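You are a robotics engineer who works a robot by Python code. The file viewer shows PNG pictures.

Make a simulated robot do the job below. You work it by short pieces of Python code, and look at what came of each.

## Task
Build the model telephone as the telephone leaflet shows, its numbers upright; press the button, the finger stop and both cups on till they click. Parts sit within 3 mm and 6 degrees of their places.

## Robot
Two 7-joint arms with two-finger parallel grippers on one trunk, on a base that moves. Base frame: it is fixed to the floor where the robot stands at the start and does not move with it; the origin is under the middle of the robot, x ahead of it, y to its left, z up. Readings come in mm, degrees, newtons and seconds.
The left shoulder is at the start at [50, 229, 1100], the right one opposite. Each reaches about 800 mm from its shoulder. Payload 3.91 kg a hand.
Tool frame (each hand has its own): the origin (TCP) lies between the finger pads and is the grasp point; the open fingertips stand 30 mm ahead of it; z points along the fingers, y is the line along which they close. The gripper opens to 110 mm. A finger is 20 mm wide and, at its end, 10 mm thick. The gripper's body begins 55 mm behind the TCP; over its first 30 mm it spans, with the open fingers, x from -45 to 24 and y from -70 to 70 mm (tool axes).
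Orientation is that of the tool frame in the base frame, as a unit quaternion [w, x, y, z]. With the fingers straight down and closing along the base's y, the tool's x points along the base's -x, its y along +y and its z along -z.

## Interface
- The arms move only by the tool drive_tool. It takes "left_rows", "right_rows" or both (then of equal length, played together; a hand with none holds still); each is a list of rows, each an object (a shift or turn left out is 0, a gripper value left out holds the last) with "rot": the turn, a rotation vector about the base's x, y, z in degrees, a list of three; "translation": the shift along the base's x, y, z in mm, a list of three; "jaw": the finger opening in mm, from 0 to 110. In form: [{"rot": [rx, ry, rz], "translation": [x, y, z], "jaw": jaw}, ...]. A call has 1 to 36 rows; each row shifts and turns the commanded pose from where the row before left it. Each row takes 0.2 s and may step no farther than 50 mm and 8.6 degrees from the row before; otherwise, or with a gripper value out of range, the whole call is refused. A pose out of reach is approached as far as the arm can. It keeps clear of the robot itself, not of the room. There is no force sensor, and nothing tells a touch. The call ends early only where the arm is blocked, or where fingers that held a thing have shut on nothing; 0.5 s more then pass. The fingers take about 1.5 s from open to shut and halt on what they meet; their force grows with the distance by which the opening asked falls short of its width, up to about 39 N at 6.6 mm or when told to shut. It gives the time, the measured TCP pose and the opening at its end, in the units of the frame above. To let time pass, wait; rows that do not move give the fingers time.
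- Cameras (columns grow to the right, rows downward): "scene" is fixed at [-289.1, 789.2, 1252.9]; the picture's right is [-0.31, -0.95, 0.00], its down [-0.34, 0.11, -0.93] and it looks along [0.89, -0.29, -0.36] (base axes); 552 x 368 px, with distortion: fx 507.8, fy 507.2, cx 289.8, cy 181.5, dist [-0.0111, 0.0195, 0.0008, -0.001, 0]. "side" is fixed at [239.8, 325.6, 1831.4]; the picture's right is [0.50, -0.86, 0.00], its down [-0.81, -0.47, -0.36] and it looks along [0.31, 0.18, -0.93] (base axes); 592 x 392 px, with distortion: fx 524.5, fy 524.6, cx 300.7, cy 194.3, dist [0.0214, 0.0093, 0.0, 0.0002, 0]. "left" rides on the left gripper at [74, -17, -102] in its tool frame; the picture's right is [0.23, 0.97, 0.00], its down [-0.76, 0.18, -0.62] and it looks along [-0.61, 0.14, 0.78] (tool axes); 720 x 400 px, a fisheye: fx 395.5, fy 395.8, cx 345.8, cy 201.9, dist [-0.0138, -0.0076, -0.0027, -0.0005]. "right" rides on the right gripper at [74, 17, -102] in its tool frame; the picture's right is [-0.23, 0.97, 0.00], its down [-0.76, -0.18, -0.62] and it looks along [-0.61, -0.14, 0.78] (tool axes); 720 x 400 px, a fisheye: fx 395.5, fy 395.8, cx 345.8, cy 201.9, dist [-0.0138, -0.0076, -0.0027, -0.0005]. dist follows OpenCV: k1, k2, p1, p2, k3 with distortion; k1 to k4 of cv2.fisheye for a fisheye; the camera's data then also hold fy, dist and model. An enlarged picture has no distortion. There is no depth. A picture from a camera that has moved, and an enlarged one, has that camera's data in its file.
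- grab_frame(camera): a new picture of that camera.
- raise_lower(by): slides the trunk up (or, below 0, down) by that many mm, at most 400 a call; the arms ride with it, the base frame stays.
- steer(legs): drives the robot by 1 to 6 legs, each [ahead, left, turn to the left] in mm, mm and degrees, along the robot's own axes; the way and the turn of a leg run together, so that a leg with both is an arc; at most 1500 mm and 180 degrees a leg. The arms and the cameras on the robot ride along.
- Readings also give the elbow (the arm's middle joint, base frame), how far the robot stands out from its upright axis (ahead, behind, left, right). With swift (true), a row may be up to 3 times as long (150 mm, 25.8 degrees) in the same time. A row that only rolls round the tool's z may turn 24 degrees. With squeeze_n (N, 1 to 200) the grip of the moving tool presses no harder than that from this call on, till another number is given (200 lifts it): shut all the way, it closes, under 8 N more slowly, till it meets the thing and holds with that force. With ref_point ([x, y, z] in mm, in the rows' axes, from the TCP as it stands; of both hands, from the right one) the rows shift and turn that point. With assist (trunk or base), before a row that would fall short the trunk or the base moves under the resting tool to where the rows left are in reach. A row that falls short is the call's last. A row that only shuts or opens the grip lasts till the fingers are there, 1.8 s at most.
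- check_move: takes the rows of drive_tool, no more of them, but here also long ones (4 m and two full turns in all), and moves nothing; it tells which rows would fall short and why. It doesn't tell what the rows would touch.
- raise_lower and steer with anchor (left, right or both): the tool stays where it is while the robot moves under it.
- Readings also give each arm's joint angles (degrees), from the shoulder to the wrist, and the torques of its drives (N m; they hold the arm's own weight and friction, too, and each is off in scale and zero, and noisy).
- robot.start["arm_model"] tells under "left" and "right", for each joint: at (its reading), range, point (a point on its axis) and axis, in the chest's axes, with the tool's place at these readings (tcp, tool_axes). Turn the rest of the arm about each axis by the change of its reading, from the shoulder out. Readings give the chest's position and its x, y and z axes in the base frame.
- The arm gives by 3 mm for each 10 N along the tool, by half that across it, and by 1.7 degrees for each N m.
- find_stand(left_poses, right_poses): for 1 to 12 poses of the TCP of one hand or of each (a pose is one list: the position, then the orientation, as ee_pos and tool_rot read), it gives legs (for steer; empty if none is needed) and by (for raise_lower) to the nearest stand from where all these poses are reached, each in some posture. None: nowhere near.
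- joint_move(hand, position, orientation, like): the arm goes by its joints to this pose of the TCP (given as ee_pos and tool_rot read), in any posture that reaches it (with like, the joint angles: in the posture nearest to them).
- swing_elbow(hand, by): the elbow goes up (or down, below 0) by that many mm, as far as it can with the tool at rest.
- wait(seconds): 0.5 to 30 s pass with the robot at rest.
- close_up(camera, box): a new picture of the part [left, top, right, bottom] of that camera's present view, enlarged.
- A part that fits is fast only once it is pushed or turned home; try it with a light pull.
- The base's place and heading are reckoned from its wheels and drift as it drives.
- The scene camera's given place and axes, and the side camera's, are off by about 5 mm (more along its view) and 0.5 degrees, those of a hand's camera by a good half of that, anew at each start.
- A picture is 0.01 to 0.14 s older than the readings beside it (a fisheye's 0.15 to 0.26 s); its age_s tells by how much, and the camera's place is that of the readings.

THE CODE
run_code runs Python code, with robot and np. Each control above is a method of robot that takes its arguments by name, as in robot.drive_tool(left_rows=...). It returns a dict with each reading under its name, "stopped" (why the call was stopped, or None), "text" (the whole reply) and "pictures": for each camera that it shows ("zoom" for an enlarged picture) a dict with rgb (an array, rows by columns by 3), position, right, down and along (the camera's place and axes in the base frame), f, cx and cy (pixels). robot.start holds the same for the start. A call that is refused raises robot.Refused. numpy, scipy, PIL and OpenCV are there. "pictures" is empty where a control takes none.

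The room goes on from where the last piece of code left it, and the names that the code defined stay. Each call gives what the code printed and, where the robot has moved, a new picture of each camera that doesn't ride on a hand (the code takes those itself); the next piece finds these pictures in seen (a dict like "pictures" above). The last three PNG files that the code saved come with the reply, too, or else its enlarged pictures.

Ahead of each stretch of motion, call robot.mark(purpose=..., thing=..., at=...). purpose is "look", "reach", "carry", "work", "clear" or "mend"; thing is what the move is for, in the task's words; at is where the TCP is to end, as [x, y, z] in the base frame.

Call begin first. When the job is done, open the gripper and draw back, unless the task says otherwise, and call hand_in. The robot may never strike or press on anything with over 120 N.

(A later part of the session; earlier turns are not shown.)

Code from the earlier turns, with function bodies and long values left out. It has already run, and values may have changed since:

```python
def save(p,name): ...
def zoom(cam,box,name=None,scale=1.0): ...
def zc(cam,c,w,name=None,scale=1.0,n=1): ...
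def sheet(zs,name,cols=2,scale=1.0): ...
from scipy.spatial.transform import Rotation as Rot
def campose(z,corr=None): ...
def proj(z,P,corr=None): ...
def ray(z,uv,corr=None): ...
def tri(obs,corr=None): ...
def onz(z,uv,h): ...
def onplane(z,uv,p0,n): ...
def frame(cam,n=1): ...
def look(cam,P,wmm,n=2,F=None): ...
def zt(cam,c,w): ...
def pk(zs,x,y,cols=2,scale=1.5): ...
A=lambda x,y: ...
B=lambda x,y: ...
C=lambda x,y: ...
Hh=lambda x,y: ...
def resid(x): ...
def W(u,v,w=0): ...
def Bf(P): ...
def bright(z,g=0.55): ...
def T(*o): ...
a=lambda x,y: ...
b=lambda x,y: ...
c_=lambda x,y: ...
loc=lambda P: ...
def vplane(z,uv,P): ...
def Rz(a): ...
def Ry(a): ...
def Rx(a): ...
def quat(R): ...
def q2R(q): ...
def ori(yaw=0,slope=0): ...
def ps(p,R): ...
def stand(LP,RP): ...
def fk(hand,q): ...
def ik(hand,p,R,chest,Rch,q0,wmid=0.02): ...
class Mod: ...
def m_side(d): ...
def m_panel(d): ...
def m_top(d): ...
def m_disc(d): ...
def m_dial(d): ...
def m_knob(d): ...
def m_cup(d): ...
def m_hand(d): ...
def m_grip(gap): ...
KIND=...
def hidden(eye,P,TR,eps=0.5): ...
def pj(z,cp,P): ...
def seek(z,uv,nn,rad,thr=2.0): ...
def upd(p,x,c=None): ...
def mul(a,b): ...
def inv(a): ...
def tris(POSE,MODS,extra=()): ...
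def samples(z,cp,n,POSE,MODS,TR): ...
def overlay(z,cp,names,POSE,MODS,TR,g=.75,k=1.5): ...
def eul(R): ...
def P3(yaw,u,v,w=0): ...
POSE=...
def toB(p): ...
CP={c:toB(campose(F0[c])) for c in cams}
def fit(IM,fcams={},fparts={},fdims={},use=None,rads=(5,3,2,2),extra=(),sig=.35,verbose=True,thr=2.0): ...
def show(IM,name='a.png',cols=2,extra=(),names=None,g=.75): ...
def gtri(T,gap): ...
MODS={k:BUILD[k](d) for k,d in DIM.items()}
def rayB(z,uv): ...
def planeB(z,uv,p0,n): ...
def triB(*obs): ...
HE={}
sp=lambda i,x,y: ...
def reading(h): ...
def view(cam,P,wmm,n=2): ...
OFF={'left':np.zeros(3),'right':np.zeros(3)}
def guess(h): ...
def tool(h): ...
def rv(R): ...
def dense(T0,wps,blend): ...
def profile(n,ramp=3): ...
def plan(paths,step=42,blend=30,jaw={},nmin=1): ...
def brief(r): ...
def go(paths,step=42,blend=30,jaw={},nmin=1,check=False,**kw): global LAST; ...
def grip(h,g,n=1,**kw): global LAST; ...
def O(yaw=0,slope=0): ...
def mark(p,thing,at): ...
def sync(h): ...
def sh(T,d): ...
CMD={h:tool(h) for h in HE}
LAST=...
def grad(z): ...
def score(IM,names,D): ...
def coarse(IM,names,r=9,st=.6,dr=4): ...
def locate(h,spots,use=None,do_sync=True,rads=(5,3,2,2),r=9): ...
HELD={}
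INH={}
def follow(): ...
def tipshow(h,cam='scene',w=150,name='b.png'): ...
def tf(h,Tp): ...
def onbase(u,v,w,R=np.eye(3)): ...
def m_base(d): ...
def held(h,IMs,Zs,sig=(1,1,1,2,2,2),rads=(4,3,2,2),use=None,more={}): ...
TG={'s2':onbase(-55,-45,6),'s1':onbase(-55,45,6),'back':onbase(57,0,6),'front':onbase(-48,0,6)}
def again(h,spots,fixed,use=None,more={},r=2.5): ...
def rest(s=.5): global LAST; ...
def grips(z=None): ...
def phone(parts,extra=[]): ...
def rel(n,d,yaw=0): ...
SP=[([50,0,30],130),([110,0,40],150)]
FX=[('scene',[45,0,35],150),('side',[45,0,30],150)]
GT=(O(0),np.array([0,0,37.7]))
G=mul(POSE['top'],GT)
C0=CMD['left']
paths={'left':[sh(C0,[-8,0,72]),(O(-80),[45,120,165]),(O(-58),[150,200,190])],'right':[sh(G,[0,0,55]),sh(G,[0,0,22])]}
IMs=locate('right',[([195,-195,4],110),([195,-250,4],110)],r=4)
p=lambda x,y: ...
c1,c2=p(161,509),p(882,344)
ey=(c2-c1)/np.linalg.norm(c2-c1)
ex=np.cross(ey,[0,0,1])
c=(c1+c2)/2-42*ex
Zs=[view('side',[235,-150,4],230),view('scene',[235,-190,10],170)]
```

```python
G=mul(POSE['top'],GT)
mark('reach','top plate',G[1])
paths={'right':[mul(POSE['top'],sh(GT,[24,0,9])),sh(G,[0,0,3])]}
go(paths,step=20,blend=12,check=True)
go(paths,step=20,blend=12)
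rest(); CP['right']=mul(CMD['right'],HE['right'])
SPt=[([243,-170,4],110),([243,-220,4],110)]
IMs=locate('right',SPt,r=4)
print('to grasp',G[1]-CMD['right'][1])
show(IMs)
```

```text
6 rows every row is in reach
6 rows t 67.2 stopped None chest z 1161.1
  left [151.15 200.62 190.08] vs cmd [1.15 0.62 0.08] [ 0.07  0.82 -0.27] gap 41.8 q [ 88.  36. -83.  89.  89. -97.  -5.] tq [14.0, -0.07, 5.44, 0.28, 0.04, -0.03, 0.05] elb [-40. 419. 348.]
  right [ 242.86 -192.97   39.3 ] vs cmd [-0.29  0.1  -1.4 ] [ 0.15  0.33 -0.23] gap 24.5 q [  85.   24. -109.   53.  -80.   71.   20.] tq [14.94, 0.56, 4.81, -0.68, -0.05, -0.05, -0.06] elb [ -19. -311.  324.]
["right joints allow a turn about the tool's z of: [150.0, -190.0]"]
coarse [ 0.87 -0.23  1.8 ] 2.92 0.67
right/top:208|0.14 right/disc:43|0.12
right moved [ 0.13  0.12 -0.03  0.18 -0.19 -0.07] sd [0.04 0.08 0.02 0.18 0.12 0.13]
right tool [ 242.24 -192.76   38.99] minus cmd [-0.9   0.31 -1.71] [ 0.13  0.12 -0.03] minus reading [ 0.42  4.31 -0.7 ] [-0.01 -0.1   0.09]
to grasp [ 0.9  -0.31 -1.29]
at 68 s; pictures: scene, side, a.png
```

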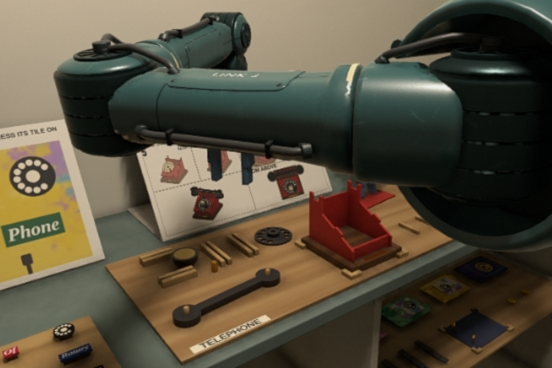

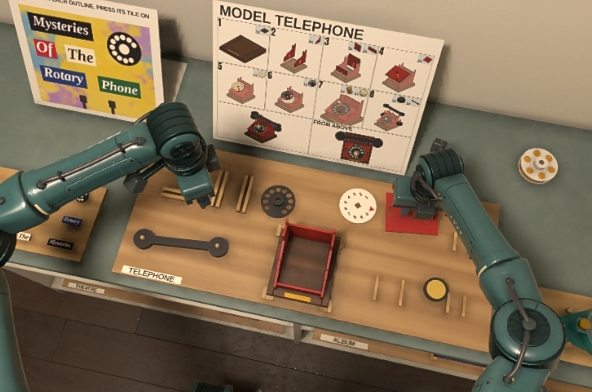

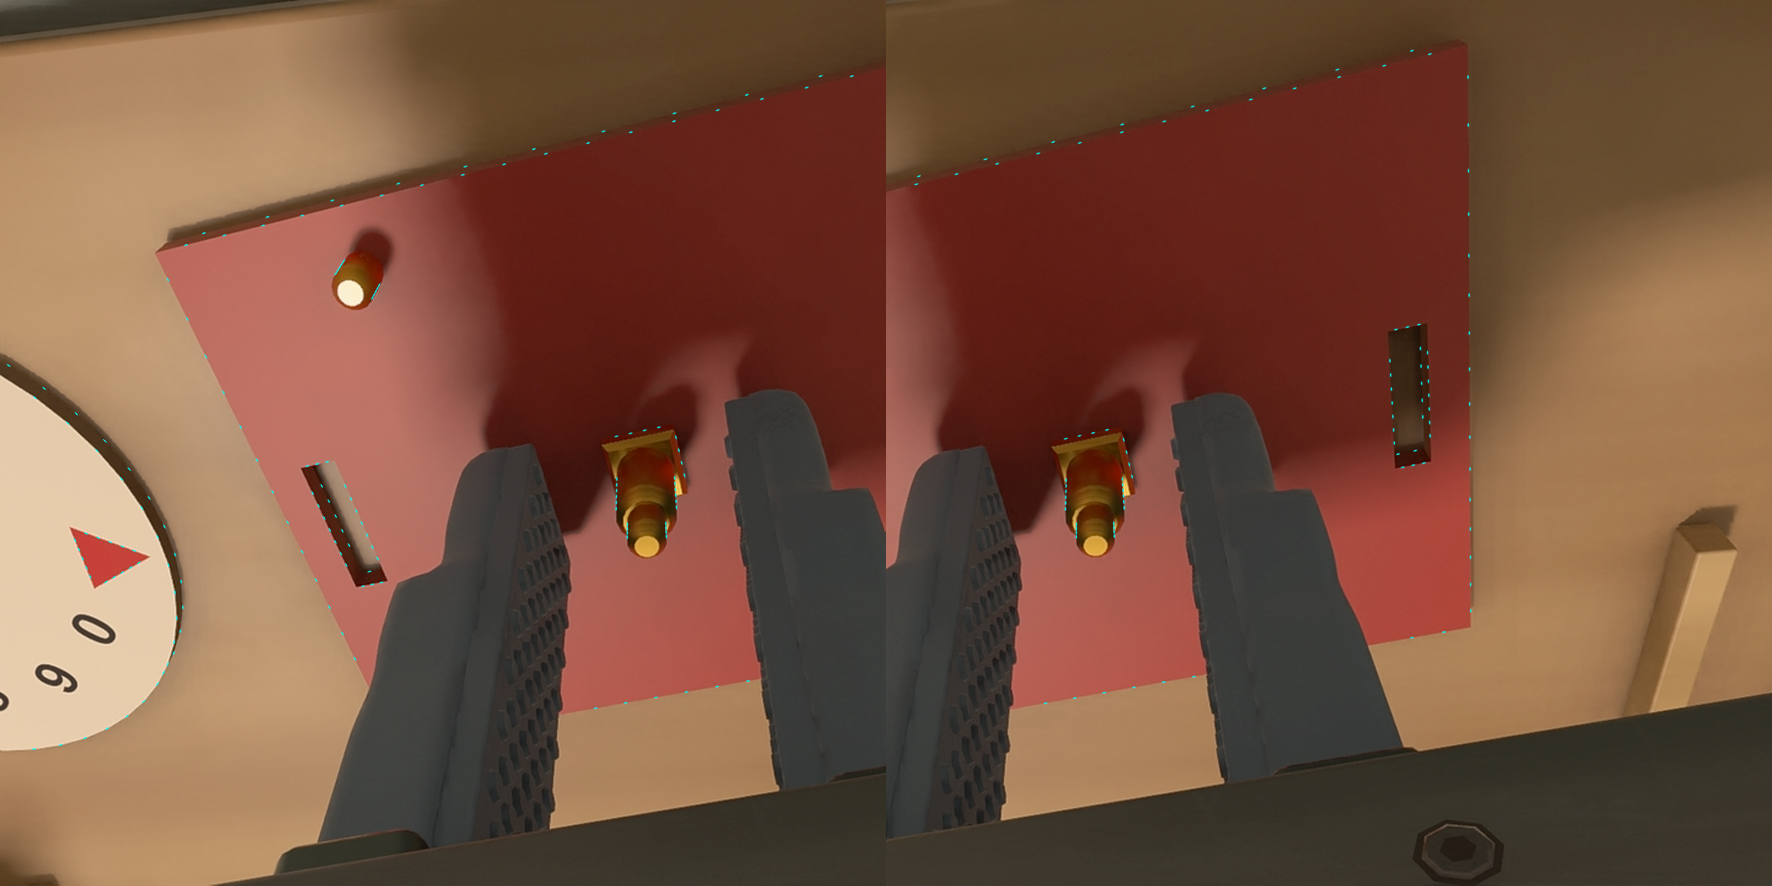

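```python
go({'right':[sh(G,[0,0,.3])]},step=9,jaw={'right':[(0,16)]})
grip('right',0,squeeze_n=32)
CP['right']=mul(CMD['right'],HE['right'])
IMs=locate('right',SPt,use=['top'],r=2,do_sync=False)
HELD['right']='top'; INH['right']=mul(inv(tool('right')),POSE['top']); sync('right')
def slope_target():
    s=np.array([43*np.cos(np.radians(25)),0,30+43*np.sin(np.radians(25))])
    a,b=[POSE[n][0]@s+POSE[n][1] for n in('s1','s2')]
    yaw=np.degrees(np.arctan2(-(a-b)[0],(a-b)[1])); print('tabs',a,b,np.linalg.norm(a-b),yaw)
    return Rz(yaw)@Ry(-25),(a+b)/2
TG['top']=slope_target()
mark('carry','top plate',tf('right',TG['top'])[1])
paths={'right':[sh(CMD['right'],[-3,0,40]),tf('right',(Ry(-8)@Rz(-90),np.array([130,-175,85.]))),tf('right',(Ry(-22)@Rz(-12),np.array([50,-35,105.]))),tf('right',rel('top',[0,0,38])),tf('right',rel('top',[0,0,14]))]}
go(paths,step=47,blend=[(20,60),100,(60,30),(25,12)],check=True)
show(IMs)
```

```text
1 rows t 68.5 stopped None chest z 1161.1
  left [151.15 200.62 190.08] vs cmd [1.15 0.62 0.08] [ 0.07  0.82 -0.27] gap 41.8 q [ 88.  36. -83.  89.  89. -97.  -5.] tq [14.02, -0.03, 5.45, 0.27, 0.01, -0.05, 0.08] elb [-40. 419. 348.]
  right [ 244.64 -194.73   37.99] vs cmd [ 1.5  -1.66 -0.01] [ 0.14  0.22 -0.12] gap 16.6 q [  85.   24. -108.   52.  -80.   71.   20.] tq [15.02, 0.34, 4.43, -0.89, -0.04, 0.04, -0.06] elb [ -20. -313.  323.]
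["right joints allow a turn about the tool's z of: [150.0, -190.0]"]
t 69.4 right gap 6.6 None pos vs cmd [ 1.43 -1.53 -0.01]
coarse [-1.06 -0.31 -0.7 ] 2.6 1.11
right/top:163|0.13
right moved [ 0.02  0.09 -0.02  0.14 -0.21 -0.52] sd [0.07 0.1  0.04 0.23 0.22 0.16]
right tool [ 244.19 -192.9    38.3 ] minus cmd [1.04 0.17 0.3 ] [ 0.02  0.09 -0.02] minus reading [ 0.03  6.01 -0.4 ] [-0.12 -0.13  0.1 ]
tabs [71.11 45.82 54.21] [ 70.99 -44.42  54.18] 90.24085574890434 -0.07528576639143607
25 rows every row is in reach
at 69 s; pictures: scene, side, a.png
```

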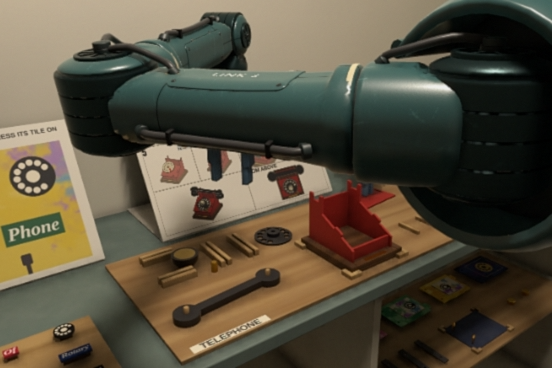

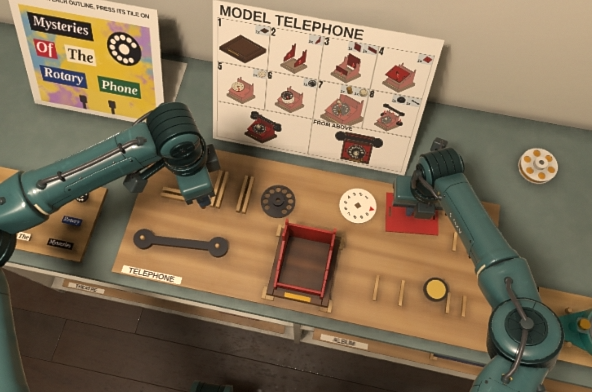

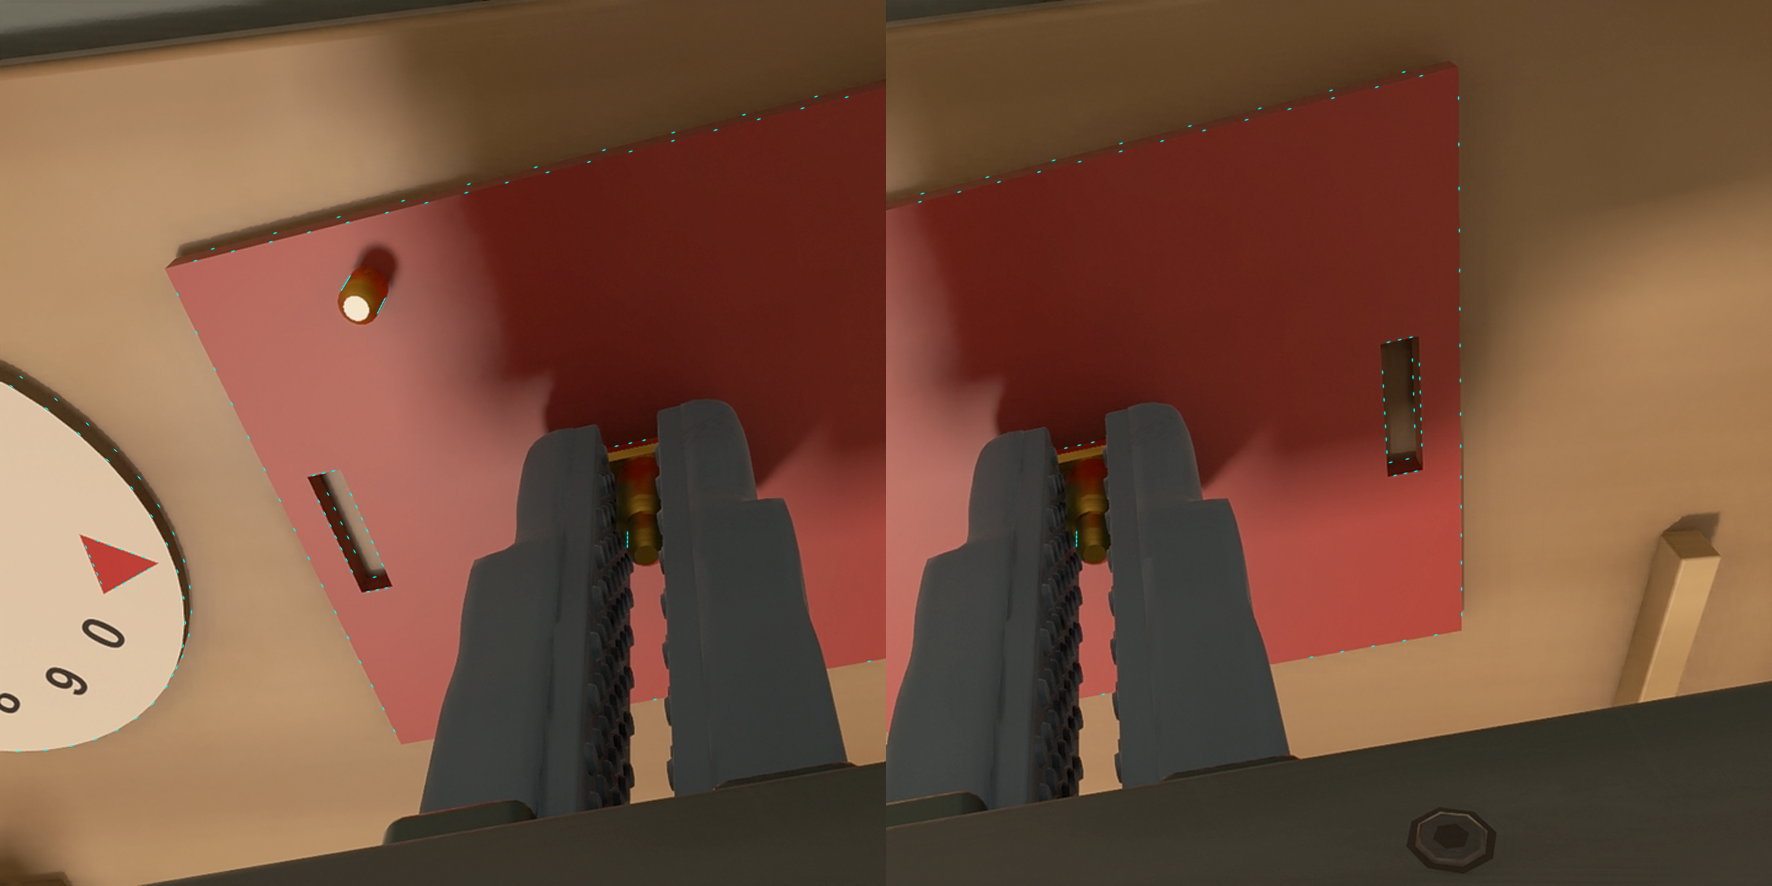

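```python
from scipy.spatial import cKDTree
rng=np.random.default_rng(0)
def surf(TR,dens=.25):
    ar=np.linalg.norm(np.cross(TR[:,1]-TR[:,0],TR[:,2]-TR[:,0]),axis=1)/2
    i=rng.choice(len(TR),int(ar.sum()*dens)+10,p=ar/ar.sum());a=rng.random((len(i),2));f=a.sum(1)>1;a[f]=1-a[f]
    return np.vstack([TR[i,0]+a[:,:1]*(TR[i,1]-TR[i,0])+a[:,1:]*(TR[i,2]-TR[i,0]),TR.reshape(-1,3)])
def handpts(h,gap):
    s=-1 if h=='left' else 1;m=Mod();m.box(58,103,s*-2,s*38,-135,-88);m.box(24,75,s*-3,s*24,-150,-115);m.box(-65,-45,-25,25,-130,-85);m.drum((0,0),48,48,-250,-110);m.done()
    return np.vstack([surf(m_grip(gap).tri,.05),surf(m.tri,.02)])
def clear(h,wps,blend=30,gap=None,skip=(),also=()):
    S,P,R=dense(CMD[h],wps,blend);own=[HELD[h]] if h in HELD else []
    env=cKDTree(surf(tris({n:p for n,p in POSE.items() if n not in own and n not in skip and n not in also},MODS)))
    G_=handpts(h,gap or LAST[h+'_finger_gap']);Hp=None
    if own:
        Hp=surf(MODS[KIND[own[0]]].tri,.1)@INH[h][0].T+INH[h][1]
        for n in also:
            X=mul(INH[h],mul(inv(POSE[own[0]]),POSE[n]));Hp=np.vstack([Hp,surf(MODS[KIND[n]].tri,.1)@X[0].T+X[1]])
    o=[]
    for i in np.linspace(0,399,25).astype(int):
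        f=lambda X:min(env.query(X)[0].min(),X[:,2].min())
        o.append((f(R[i].apply(G_)+P[i]),f(R[i].apply(Hp)+P[i]) if own else 0))
    o=np.array(o);print('hand clear',o[:,0].round(0).astype(int).tolist())
    if own: print('part clear',o[:,1].round(0).astype(int).tolist())
    return o
bl=[(20,60),100,(60,30),(25,12)]
o=clear('right',paths['right'],bl)
assert o[1:,1].min()>5
go(paths,step=47,blend=bl)
rest()
guess('right');follow()
SP=[([55,35,55],100),([55,-35,55],100)];FX=[('scene',[65,5,58],160),('side',[65,0,58],170)]
IMs=[view('right',*s) for s in SP];Zs=[view(*f) for f in FX]
show(IMs+Zs)
```

```text
hand clear [8, 38, 51, 56, 60, 64, 68, 72, 76, 80, 84, 87, 90, 92, 82, 67, 55, 47, 42, 37, 39, 49, 52, 48, 34]
part clear [0, 30, 42, 45, 49, 53, 56, 60, 57, 56, 57, 59, 63, 61, 42, 24, 7, 4, 4, 5, 11, 20, 26, 19, 8]
Traceback (most recent call last):
  File "code48", line 28, in <module>
    assert o[1:,1].min()>5
           ^^^^^^^^^^^^^^^
AssertionError
at 69 s; pictures: none, as the robot has not moved
```

```python
paths={'right':[sh(CMD['right'],[-3,0,40]),tf('right',(Ry(-8)@Rz(-90),np.array([105,-180,90.]))),tf('right',(Ry(-22)@Rz(-12),np.array([40,-45,110.]))),tf('right',rel('top',[0,0,38])),tf('right',rel('top',[0,0,14]))]}
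o=clear('right',paths['right'],bl)
assert o[1:-1,1].min()>12
go(paths,step=47,blend=bl)
rest()
guess('right');follow()
SP=[([55,35,55],100),([55,-35,55],100)];FX=[('scene',[65,5,58],160),('side',[65,0,58],170)]
IMs=[view('right',*s) for s in SP];Zs=[view(*f) for f in FX]
show(IMs+Zs)
```

```text
hand clear [8, 38, 52, 57, 61, 66, 70, 75, 79, 81, 83, 86, 91, 97, 90, 79, 69, 63, 58, 54, 54, 60, 59, 50, 34]
part clear [0, 30, 43, 47, 51, 55, 59, 56, 56, 57, 61, 65, 69, 65, 49, 30, 20, 21, 20, 17, 20, 30, 34, 23, 8]
25 rows t 74.9 stopped None chest z 1160.7
  left [151.15 200.62 190.08] vs cmd [1.15 0.62 0.08] [ 0.07  0.82 -0.27] gap 41.8 q [ 88.  36. -83.  89.  89. -97.  -5.] tq [13.63, 0.24, 5.6, 0.29, 0.04, -0.03, 0.07] elb [-40. 419. 348.]
  right [ 47.49   1.08 100.6 ] vs cmd [-0.5   0.38 -0.55] [-0.03  0.17 -0.17] gap 6.6 q [ 103.   16. -118.  118. -116.   69.  -70.] tq [11.17, 1.02, 5.48, -0.36, -0.35, 0.21, -0.02] elb [ -10. -270.  412.]
["right joints allow a turn about the tool's z of: [290.0, -120.0]"]
at 75 s; pictures: scene, side, a.png
```

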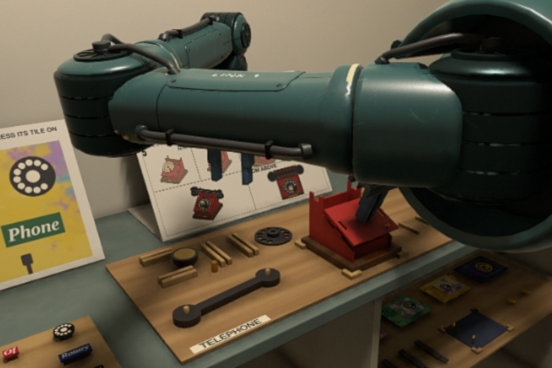

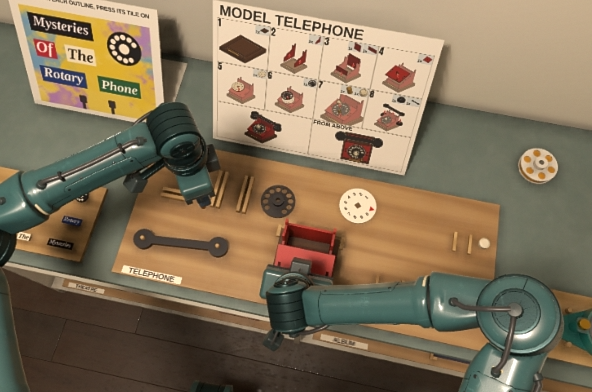

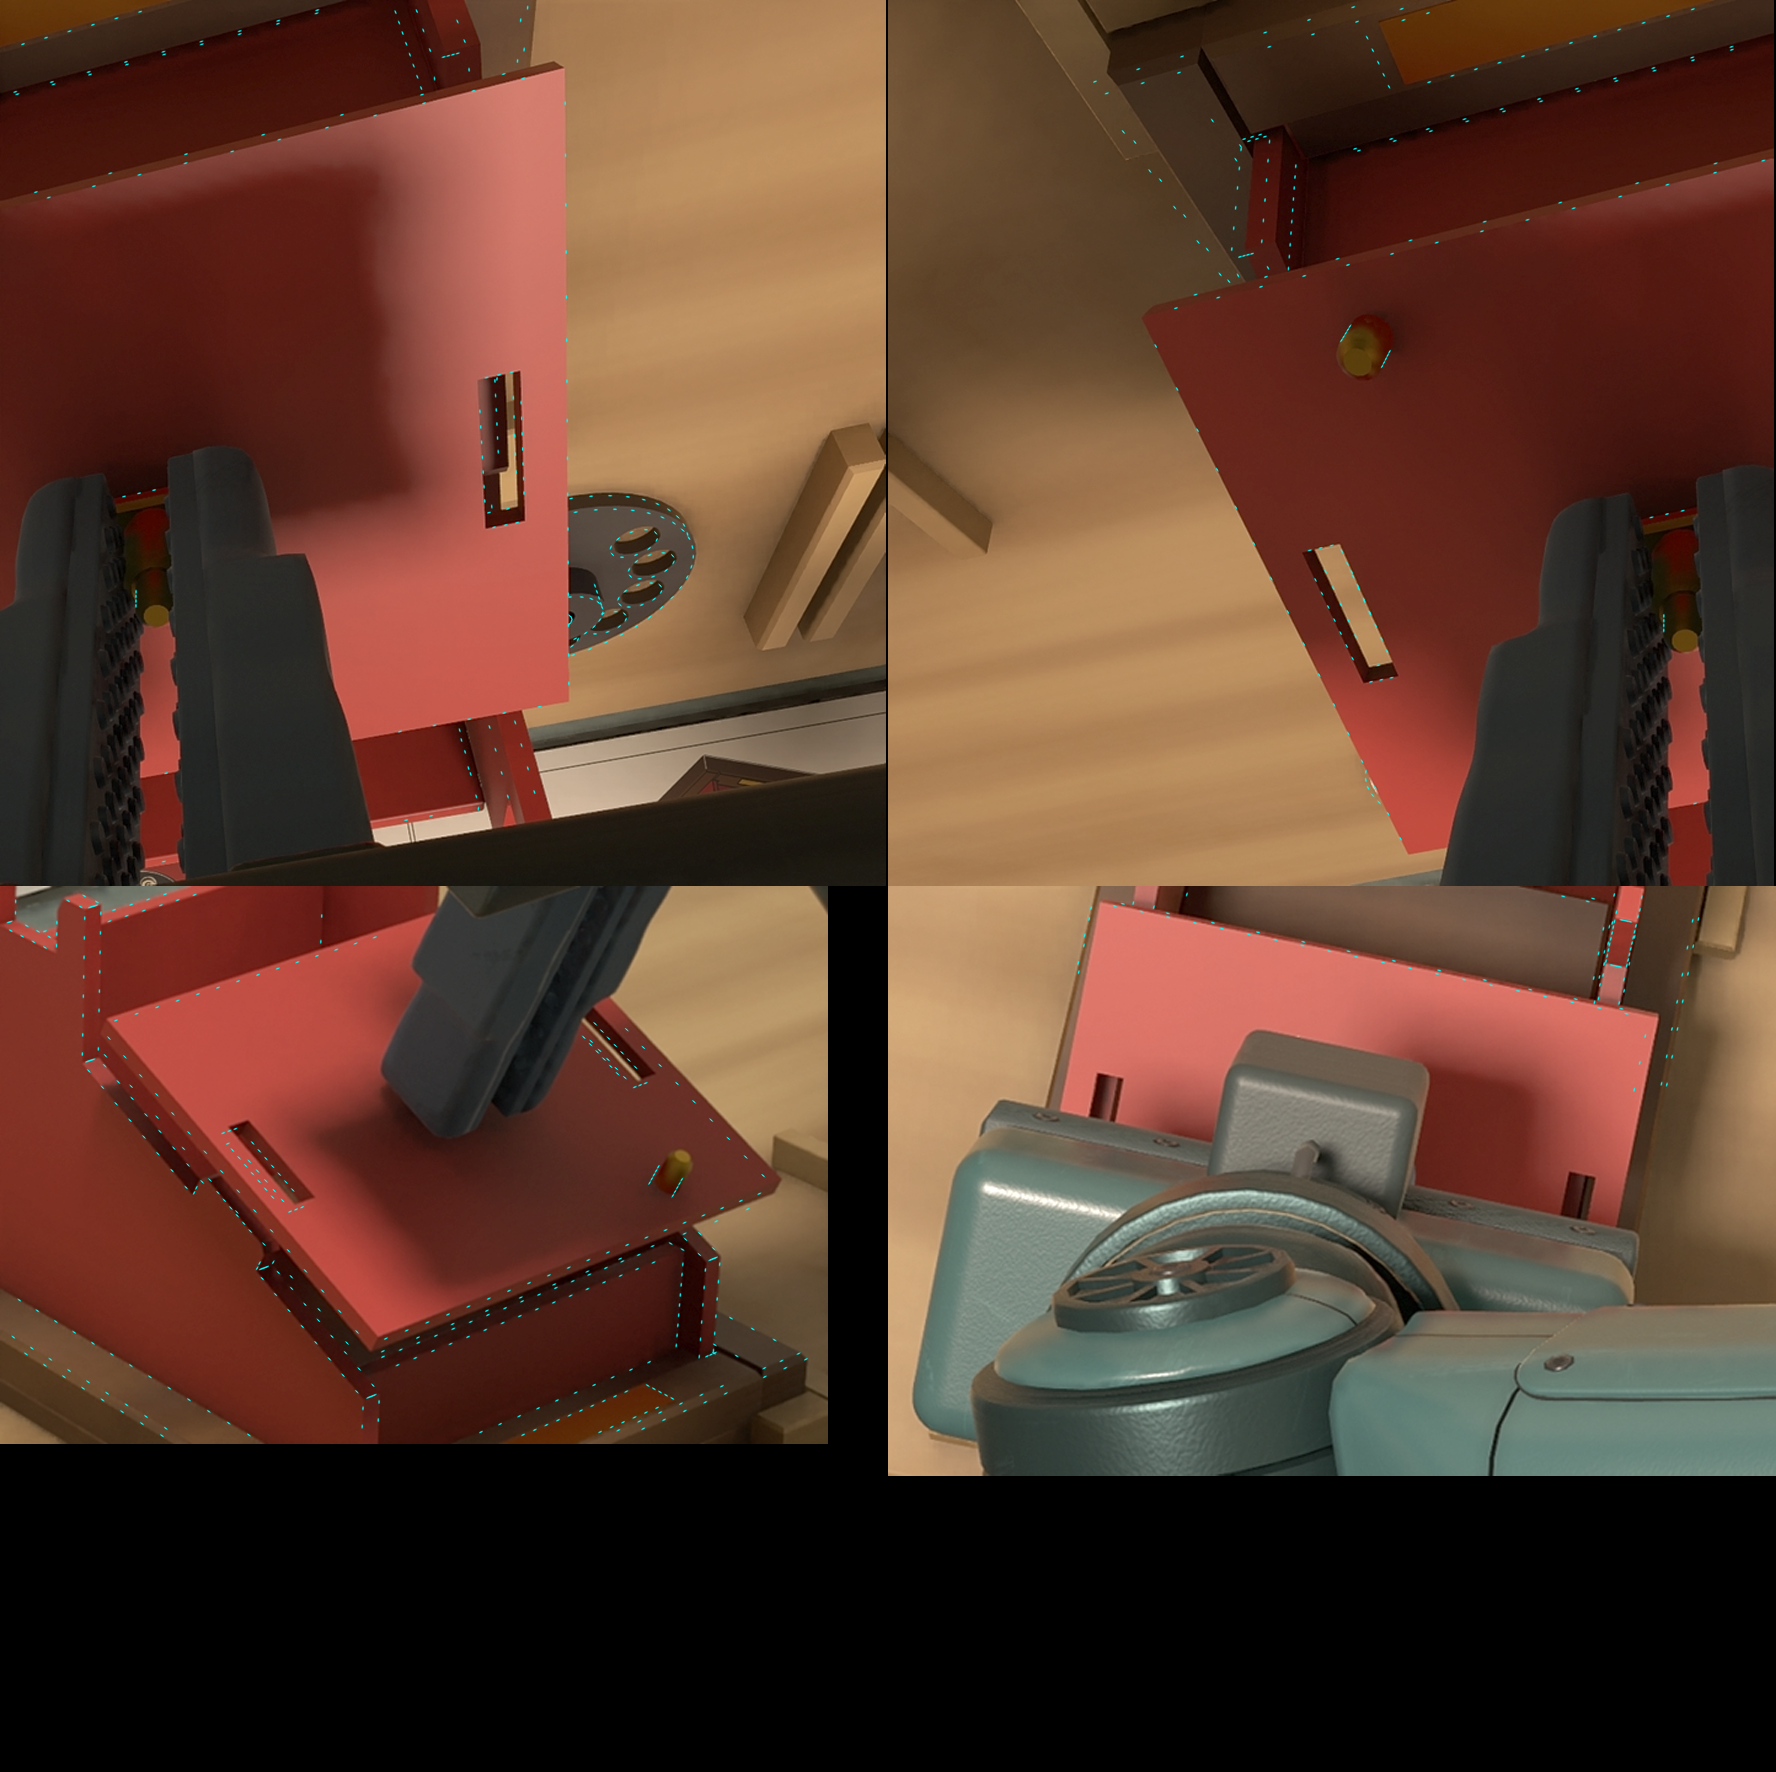

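```python
s=open('lib2.py').read().replace("verbose=True,thr=2.0","verbose=True,thr=1.3");open('lib2.py','w').write(s);exec(s)
def again2(h,spots,fixed,use=None,more={},r=3,sig=(1,1,1,2,2,2)):
    CP[h]=mul(CMD[h],HE[h]);follow()
    IMs=[view(h,*s) for s in spots];Zs=[view(*f) for f in fixed]
    CP[h]=sh(CP[h],coarse(Zs,[HELD[h]],r=r,st=.4,dr=min(r,3)));follow()
    u=[n for n in (use or POSE) if n!=HELD[h]]
    CP[h]=sh(CP[h],-coarse(IMs,u,r=1.2,st=.3,dr=1));follow()
    fit(IMs,{h:(.3,1)},use=u,rads=(4,3),verbose=False);follow()
    held(h,IMs,Zs,use=use,more=more,sig=sig);return IMs+Zs
I=again2('right',SP,FX,r=4)
show(I)
```

```text
coarse [-0.33 -1.9   0.01] 3.55 1.18
coarse [ 0.18 -0.35  0.15] 2.24 1.22
right/base:91|0.78 right/s1:29|0.09 right/back:11|0.30 right/front:17|0.49 right/top:156|0.21 right/dial:89|0.09 right/s2:18|0.12 right/disc:3|0.27 scene/base:86|0.51 scene/s1:95|0.24 scene/s2:20|0.09 scene/back:13|0.31 scene/front:43|0.52 scene/top:134|0.18 side/base:33|0.14 side/s1:2|0.27 side/s2:35|0.45 side/back:1|0.08 side/top:38|0.87
top [  0.18 -24.79  -0.2 ] [64.48 -0.77 67.32] sd [0.03 0.06 0.04 0.03 0.03 0.03]
right moved [ 0.03  0.04 -0.01  0.09 -0.05  0.17] sd [0.02 0.02 0.01 0.05 0.07 0.07]
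right tool [ 47.46  -0.86 101.64] minus cmd [-0.53 -1.56  0.49] [ 0.18  0.24 -0.07] minus reading [-0.16  4.23  0.85] [0.08 0.09 0.19]
tool in part [-1.05 -0.03 38.29] [-0.02 -0.04 -0.05]
part in target [-0.41 -1.48 14.67] [ 0.13  0.2  -0.11]
at 75 s; pictures: a.png
```

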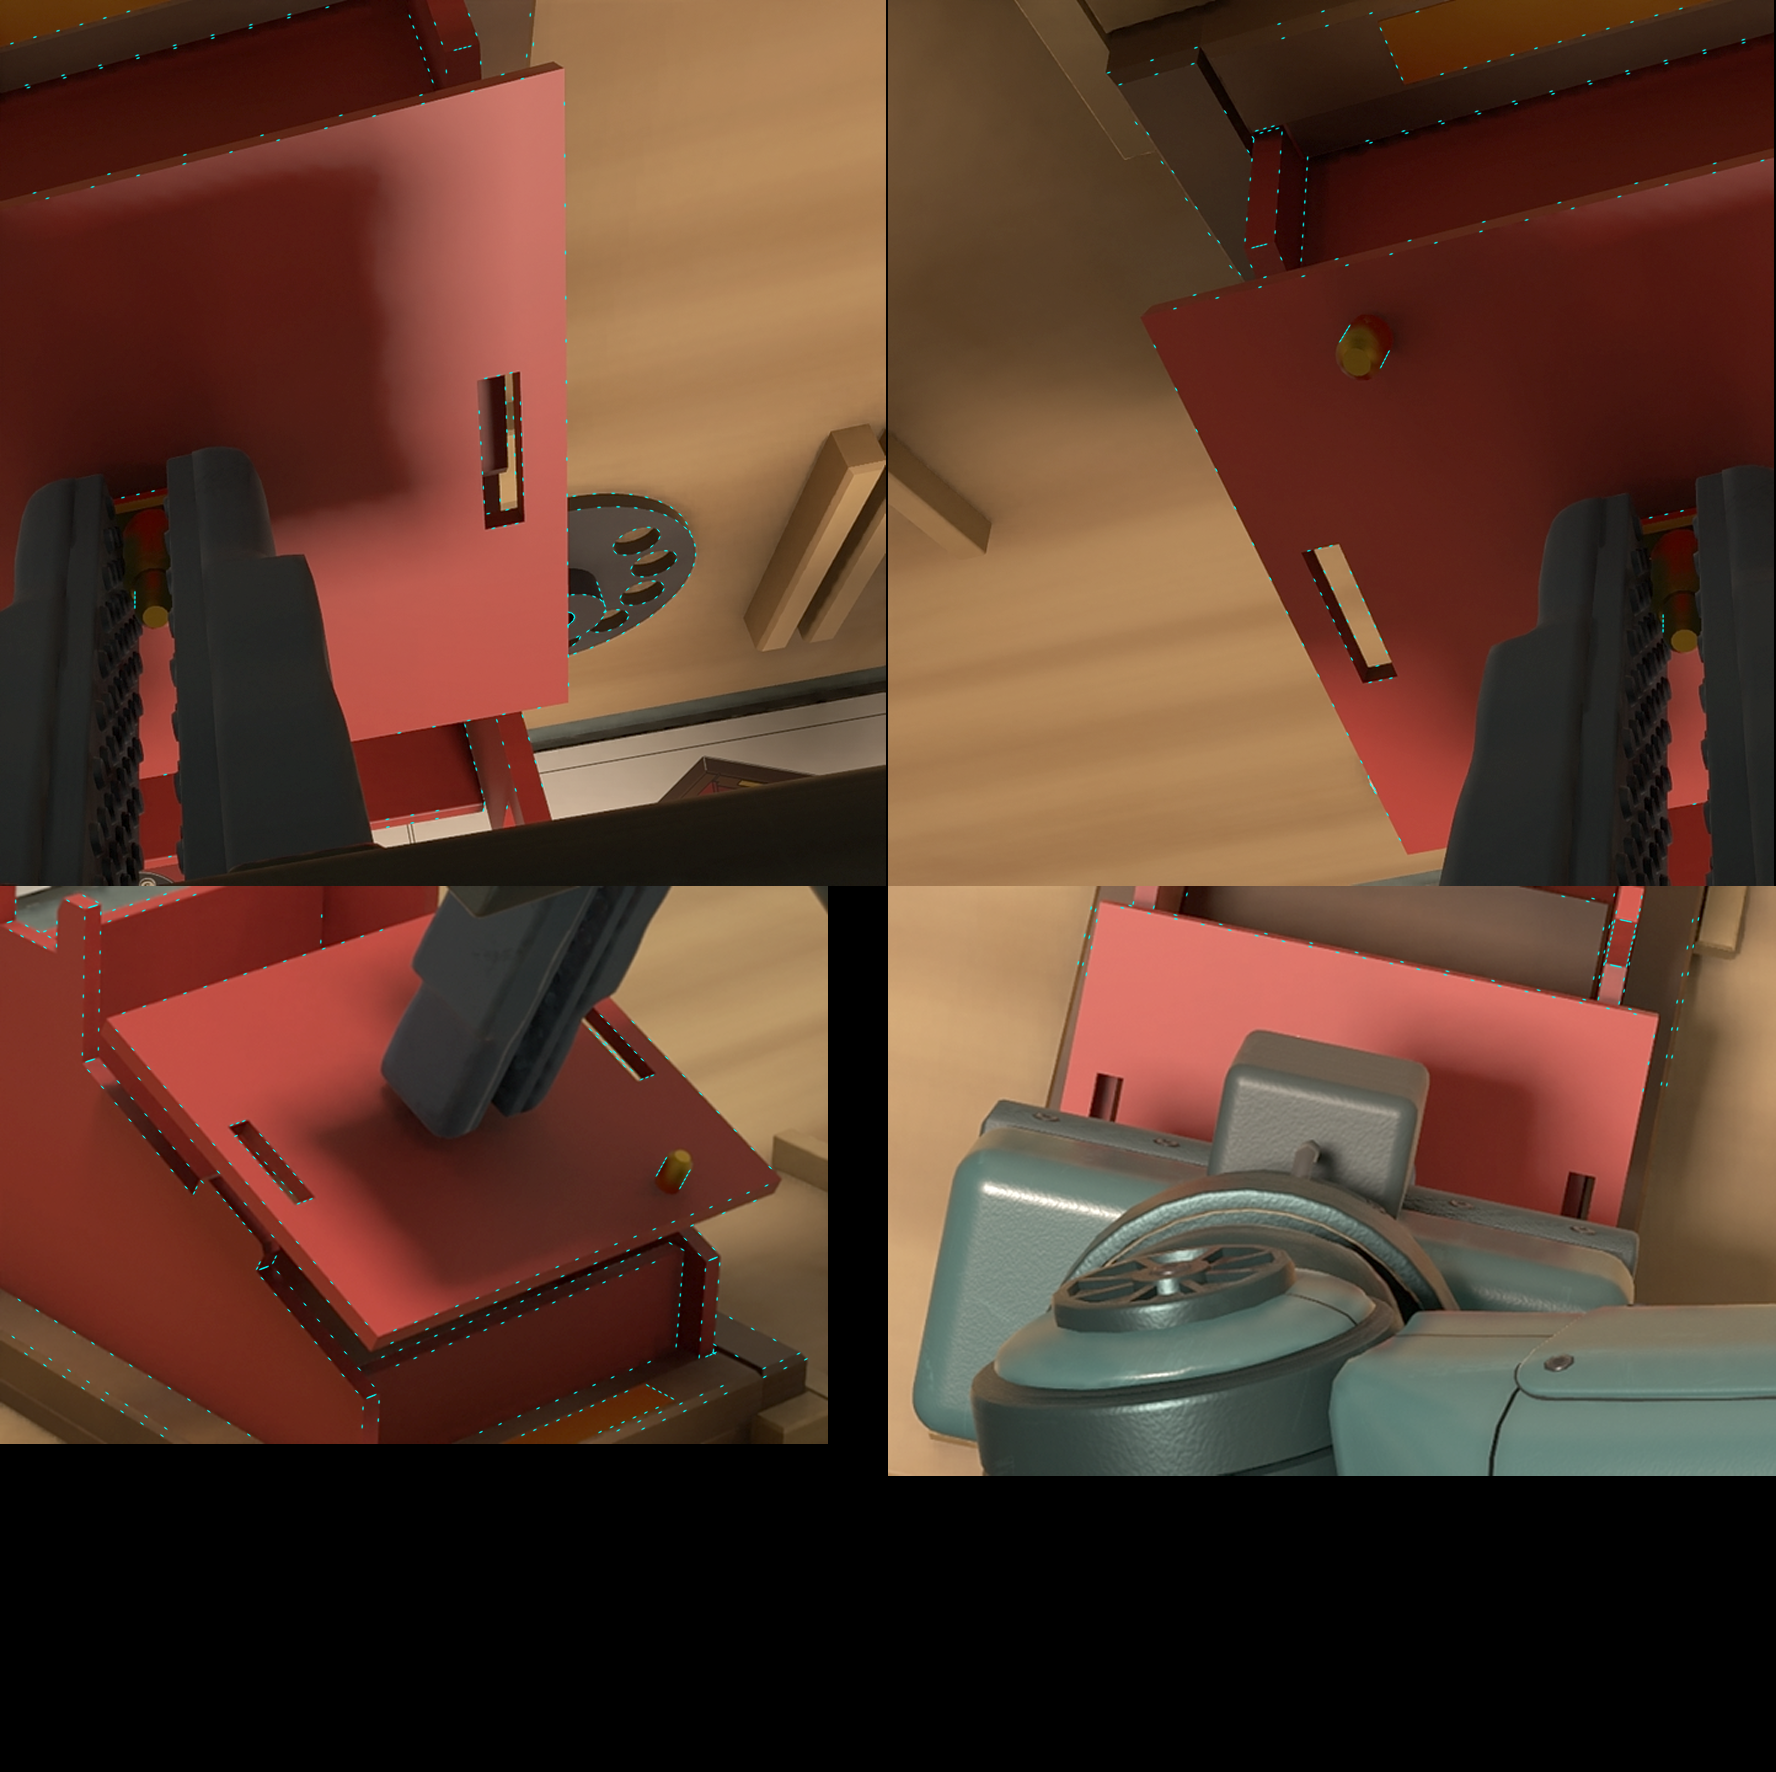

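```python
def aim(h,z,gain=.8,rgain=0.,xy=(0,0)):
    n=HELD[h];e=mul(inv(TG[n]),POSE[n]);xy=np.array(xy,float)
    R=Rot.from_rotvec(np.radians(rv(e[0])*(1-rgain))).as_matrix()
    return tf(h,mul(TG[n],(R,np.r_[xy+(e[1][:2]-xy)*(1-gain),z])))
go({'right':[aim('right',7.2,.85,.5)]},step=4)
rest()
I=again2('right',SP,FX,r=2)
show([I[0],I[2]])
```

```text
2 rows t 76.1 stopped None chest z 1160.7
  left [151.18 200.71 190.08] vs cmd [1.18 0.71 0.08] [ 0.07  0.82 -0.27] gap 41.8 q [ 88.  36. -83.  89.  89. -97.  -5.] tq [14.06, -0.08, 5.53, 0.37, 0.01, -0.07, 0.06] elb [-40. 419. 348.]
  right [50.79  1.19 96.04] vs cmd [-0.09  0.75  1.05] [ 0.02  0.12 -0.21] gap 6.6 q [ 102.   15. -118.  117. -117.   69.  -70.] tq [10.63, 0.23, 5.25, -0.54, -0.38, 0.15, -0.09] elb [ -12. -268.  406.]
["right joints allow a turn about the tool's z of: [290.0, -120.0]"]
coarse [-0.04  0.61  0.2 ] 3.51 1.73
coarse [-0.   -0.29 -0.08] 2.3 1.27
right/base:105|0.71 right/s1:30|0.23 right/back:3|0.37 right/front:18|0.56 right/top:155|0.17 right/dial:91|0.10 right/s2:24|0.21 right/disc:14|0.10 scene/base:86|0.50 scene/s1:60|0.25 scene/s2:17|0.07 scene/back:14|0.32 scene/front:25|0.45 scene/top:135|0.15 side/base:31|0.16 side/s2:33|0.46 side/back:1|0.08 side/top:38|1.15
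top [  0.18 -24.76  -0.18] [67.85  1.23 60.93] sd [0.03 0.06 0.04 0.03 0.03 0.03]
right moved [ 0.02  0.03 -0.    0.05 -0.04  0.15] sd [0.02 0.02 0.01 0.04 0.06 0.07]
right tool [50.88  1.17 95.22] minus cmd [0.   0.73 0.23] [ 0.07  0.11 -0.02] minus reading [ 0.15  4.24 -0.28] [0.07 0.1  0.19]
tool in part [-1.05 -0.   38.24] [-0.04 -0.07 -0.06]
part in target [-0.06  0.52  7.46] [ 0.14  0.24 -0.09]
at 77 s; pictures: scene, side, a.png
```

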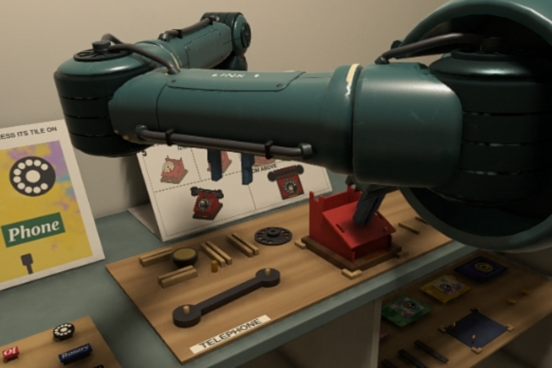

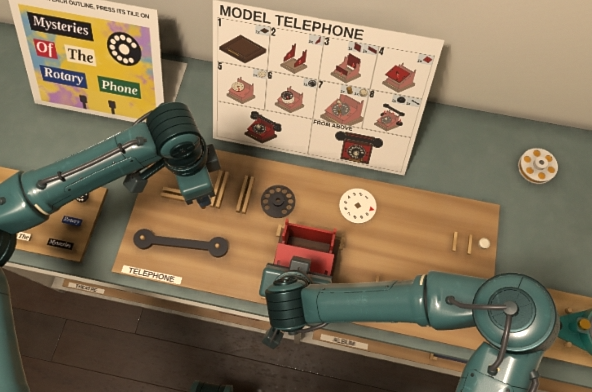

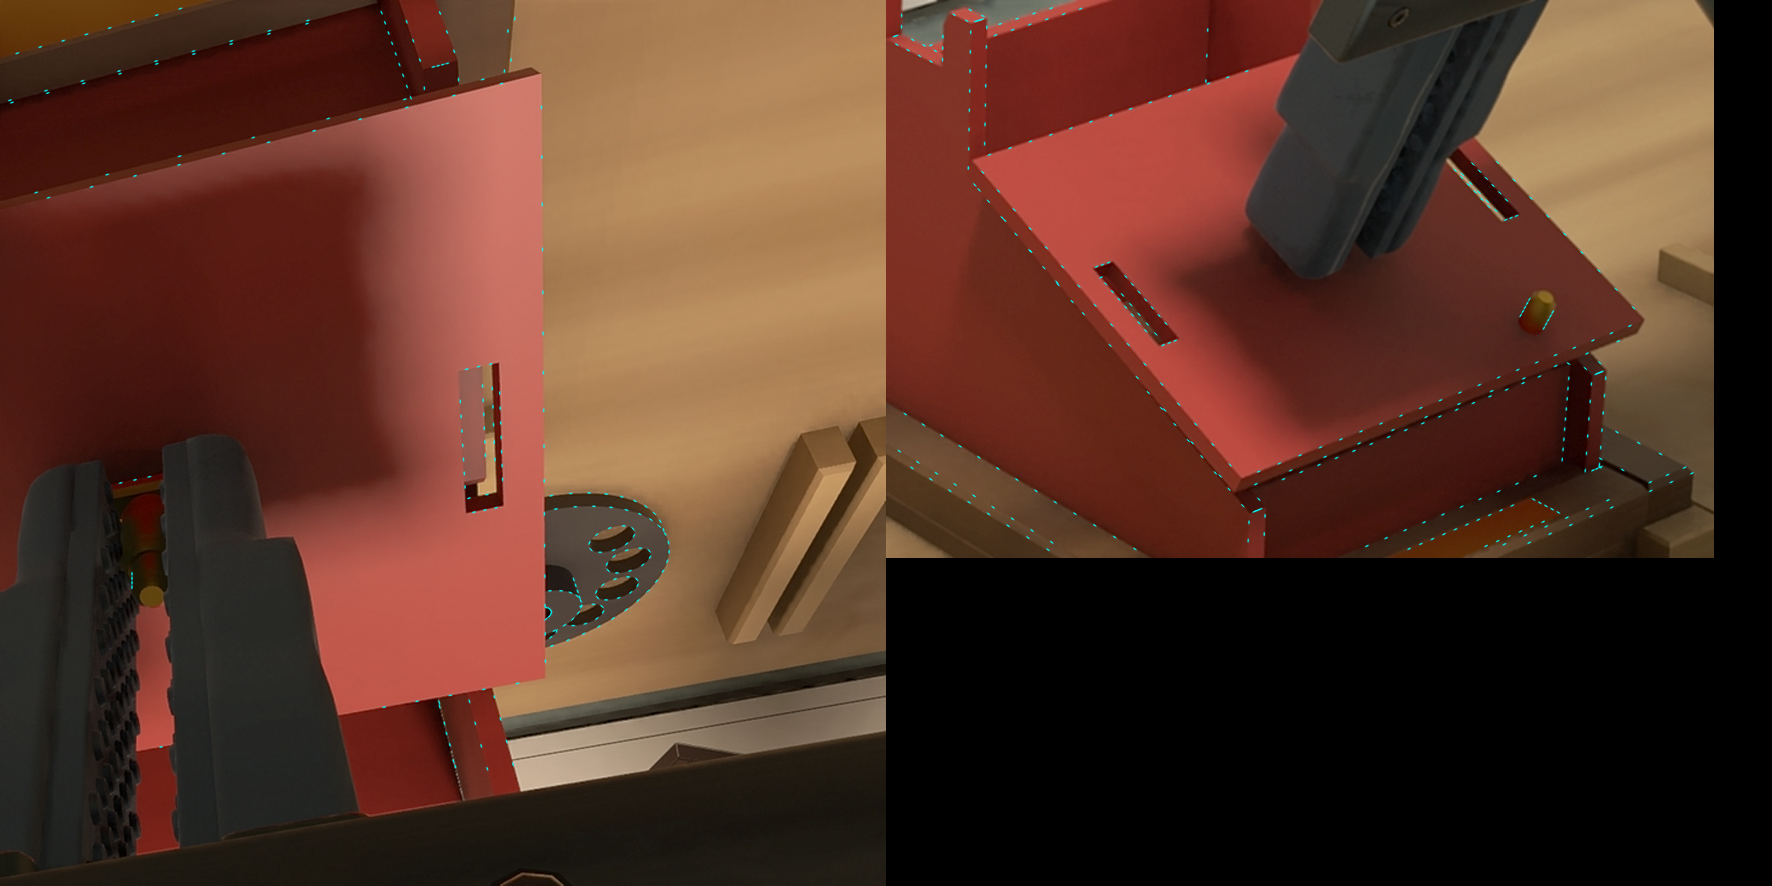

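```python
go({'right':[aim('right',6.8,.85),aim('right',4.6,.85)]},step=1.5,blend=.3)
rest()
I=again2('right',SP,FX,r=2)
show([I[0],I[1]])
```

```text
2 rows t 77.4 stopped None chest z 1160.7
  left [151.05 200.65 190.18] vs cmd [1.05 0.65 0.18] [ 0.07  0.82 -0.27] gap 41.8 q [ 88.  36. -83.  89.  89. -97.  -5.] tq [13.94, -0.06, 5.63, 0.44, 0.01, -0.04, 0.05] elb [-40. 419. 348.]
  right [52.33  0.78 94.12] vs cmd [0.2  0.06 1.47] [-0.18 -0.08 -0.22] gap 6.6 q [ 102.   15. -118.  117. -117.   69.  -70.] tq [10.27, 0.04, 4.95, -0.53, -0.25, 0.19, -0.01] elb [ -12. -268.  406.]
["right joints allow a turn about the tool's z of: [290.0, -120.0]"]
coarse [0.38 0.29 1.28] 3.52 1.4
coarse [-0.   -0.29 -0.08] 2.23 1.24
right/base:102|0.71 right/s1:30|0.29 right/back:3|0.42 right/front:19|0.73 right/top:157|0.16 right/dial:92|0.10 right/s2:24|0.30 right/disc:14|0.09 scene/base:84|0.46 scene/s1:47|0.30 scene/s2:24|0.19 scene/back:14|0.32 scene/front:26|0.37 scene/top:137|0.11 side/base:31|0.10 side/s2:33|0.97 side/back:1|0.02 side/top:36|1.07
top [ -0.11 -24.86  -0.13] [69.28  1.24 59.91] sd [0.03 0.06 0.04 0.03 0.03 0.03]
right moved [ 0.01  0.01  0.    0.01 -0.03  0.04] sd [0.02 0.02 0.01 0.04 0.07 0.07]
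right tool [52.25  1.29 94.21] minus cmd [0.12 0.57 1.56] [-0.13 -0.08 -0.05] minus reading [ 0.07  4.74 -0.09] [0.05 0.01 0.17]
tool in part [-1.04 -0.07 38.28] [ 0.09 -0.05 -0.09]
part in target [0.81 0.54 5.92] [-0.13  0.14 -0.05]
at 78 s; pictures: scene, side, a.png
```

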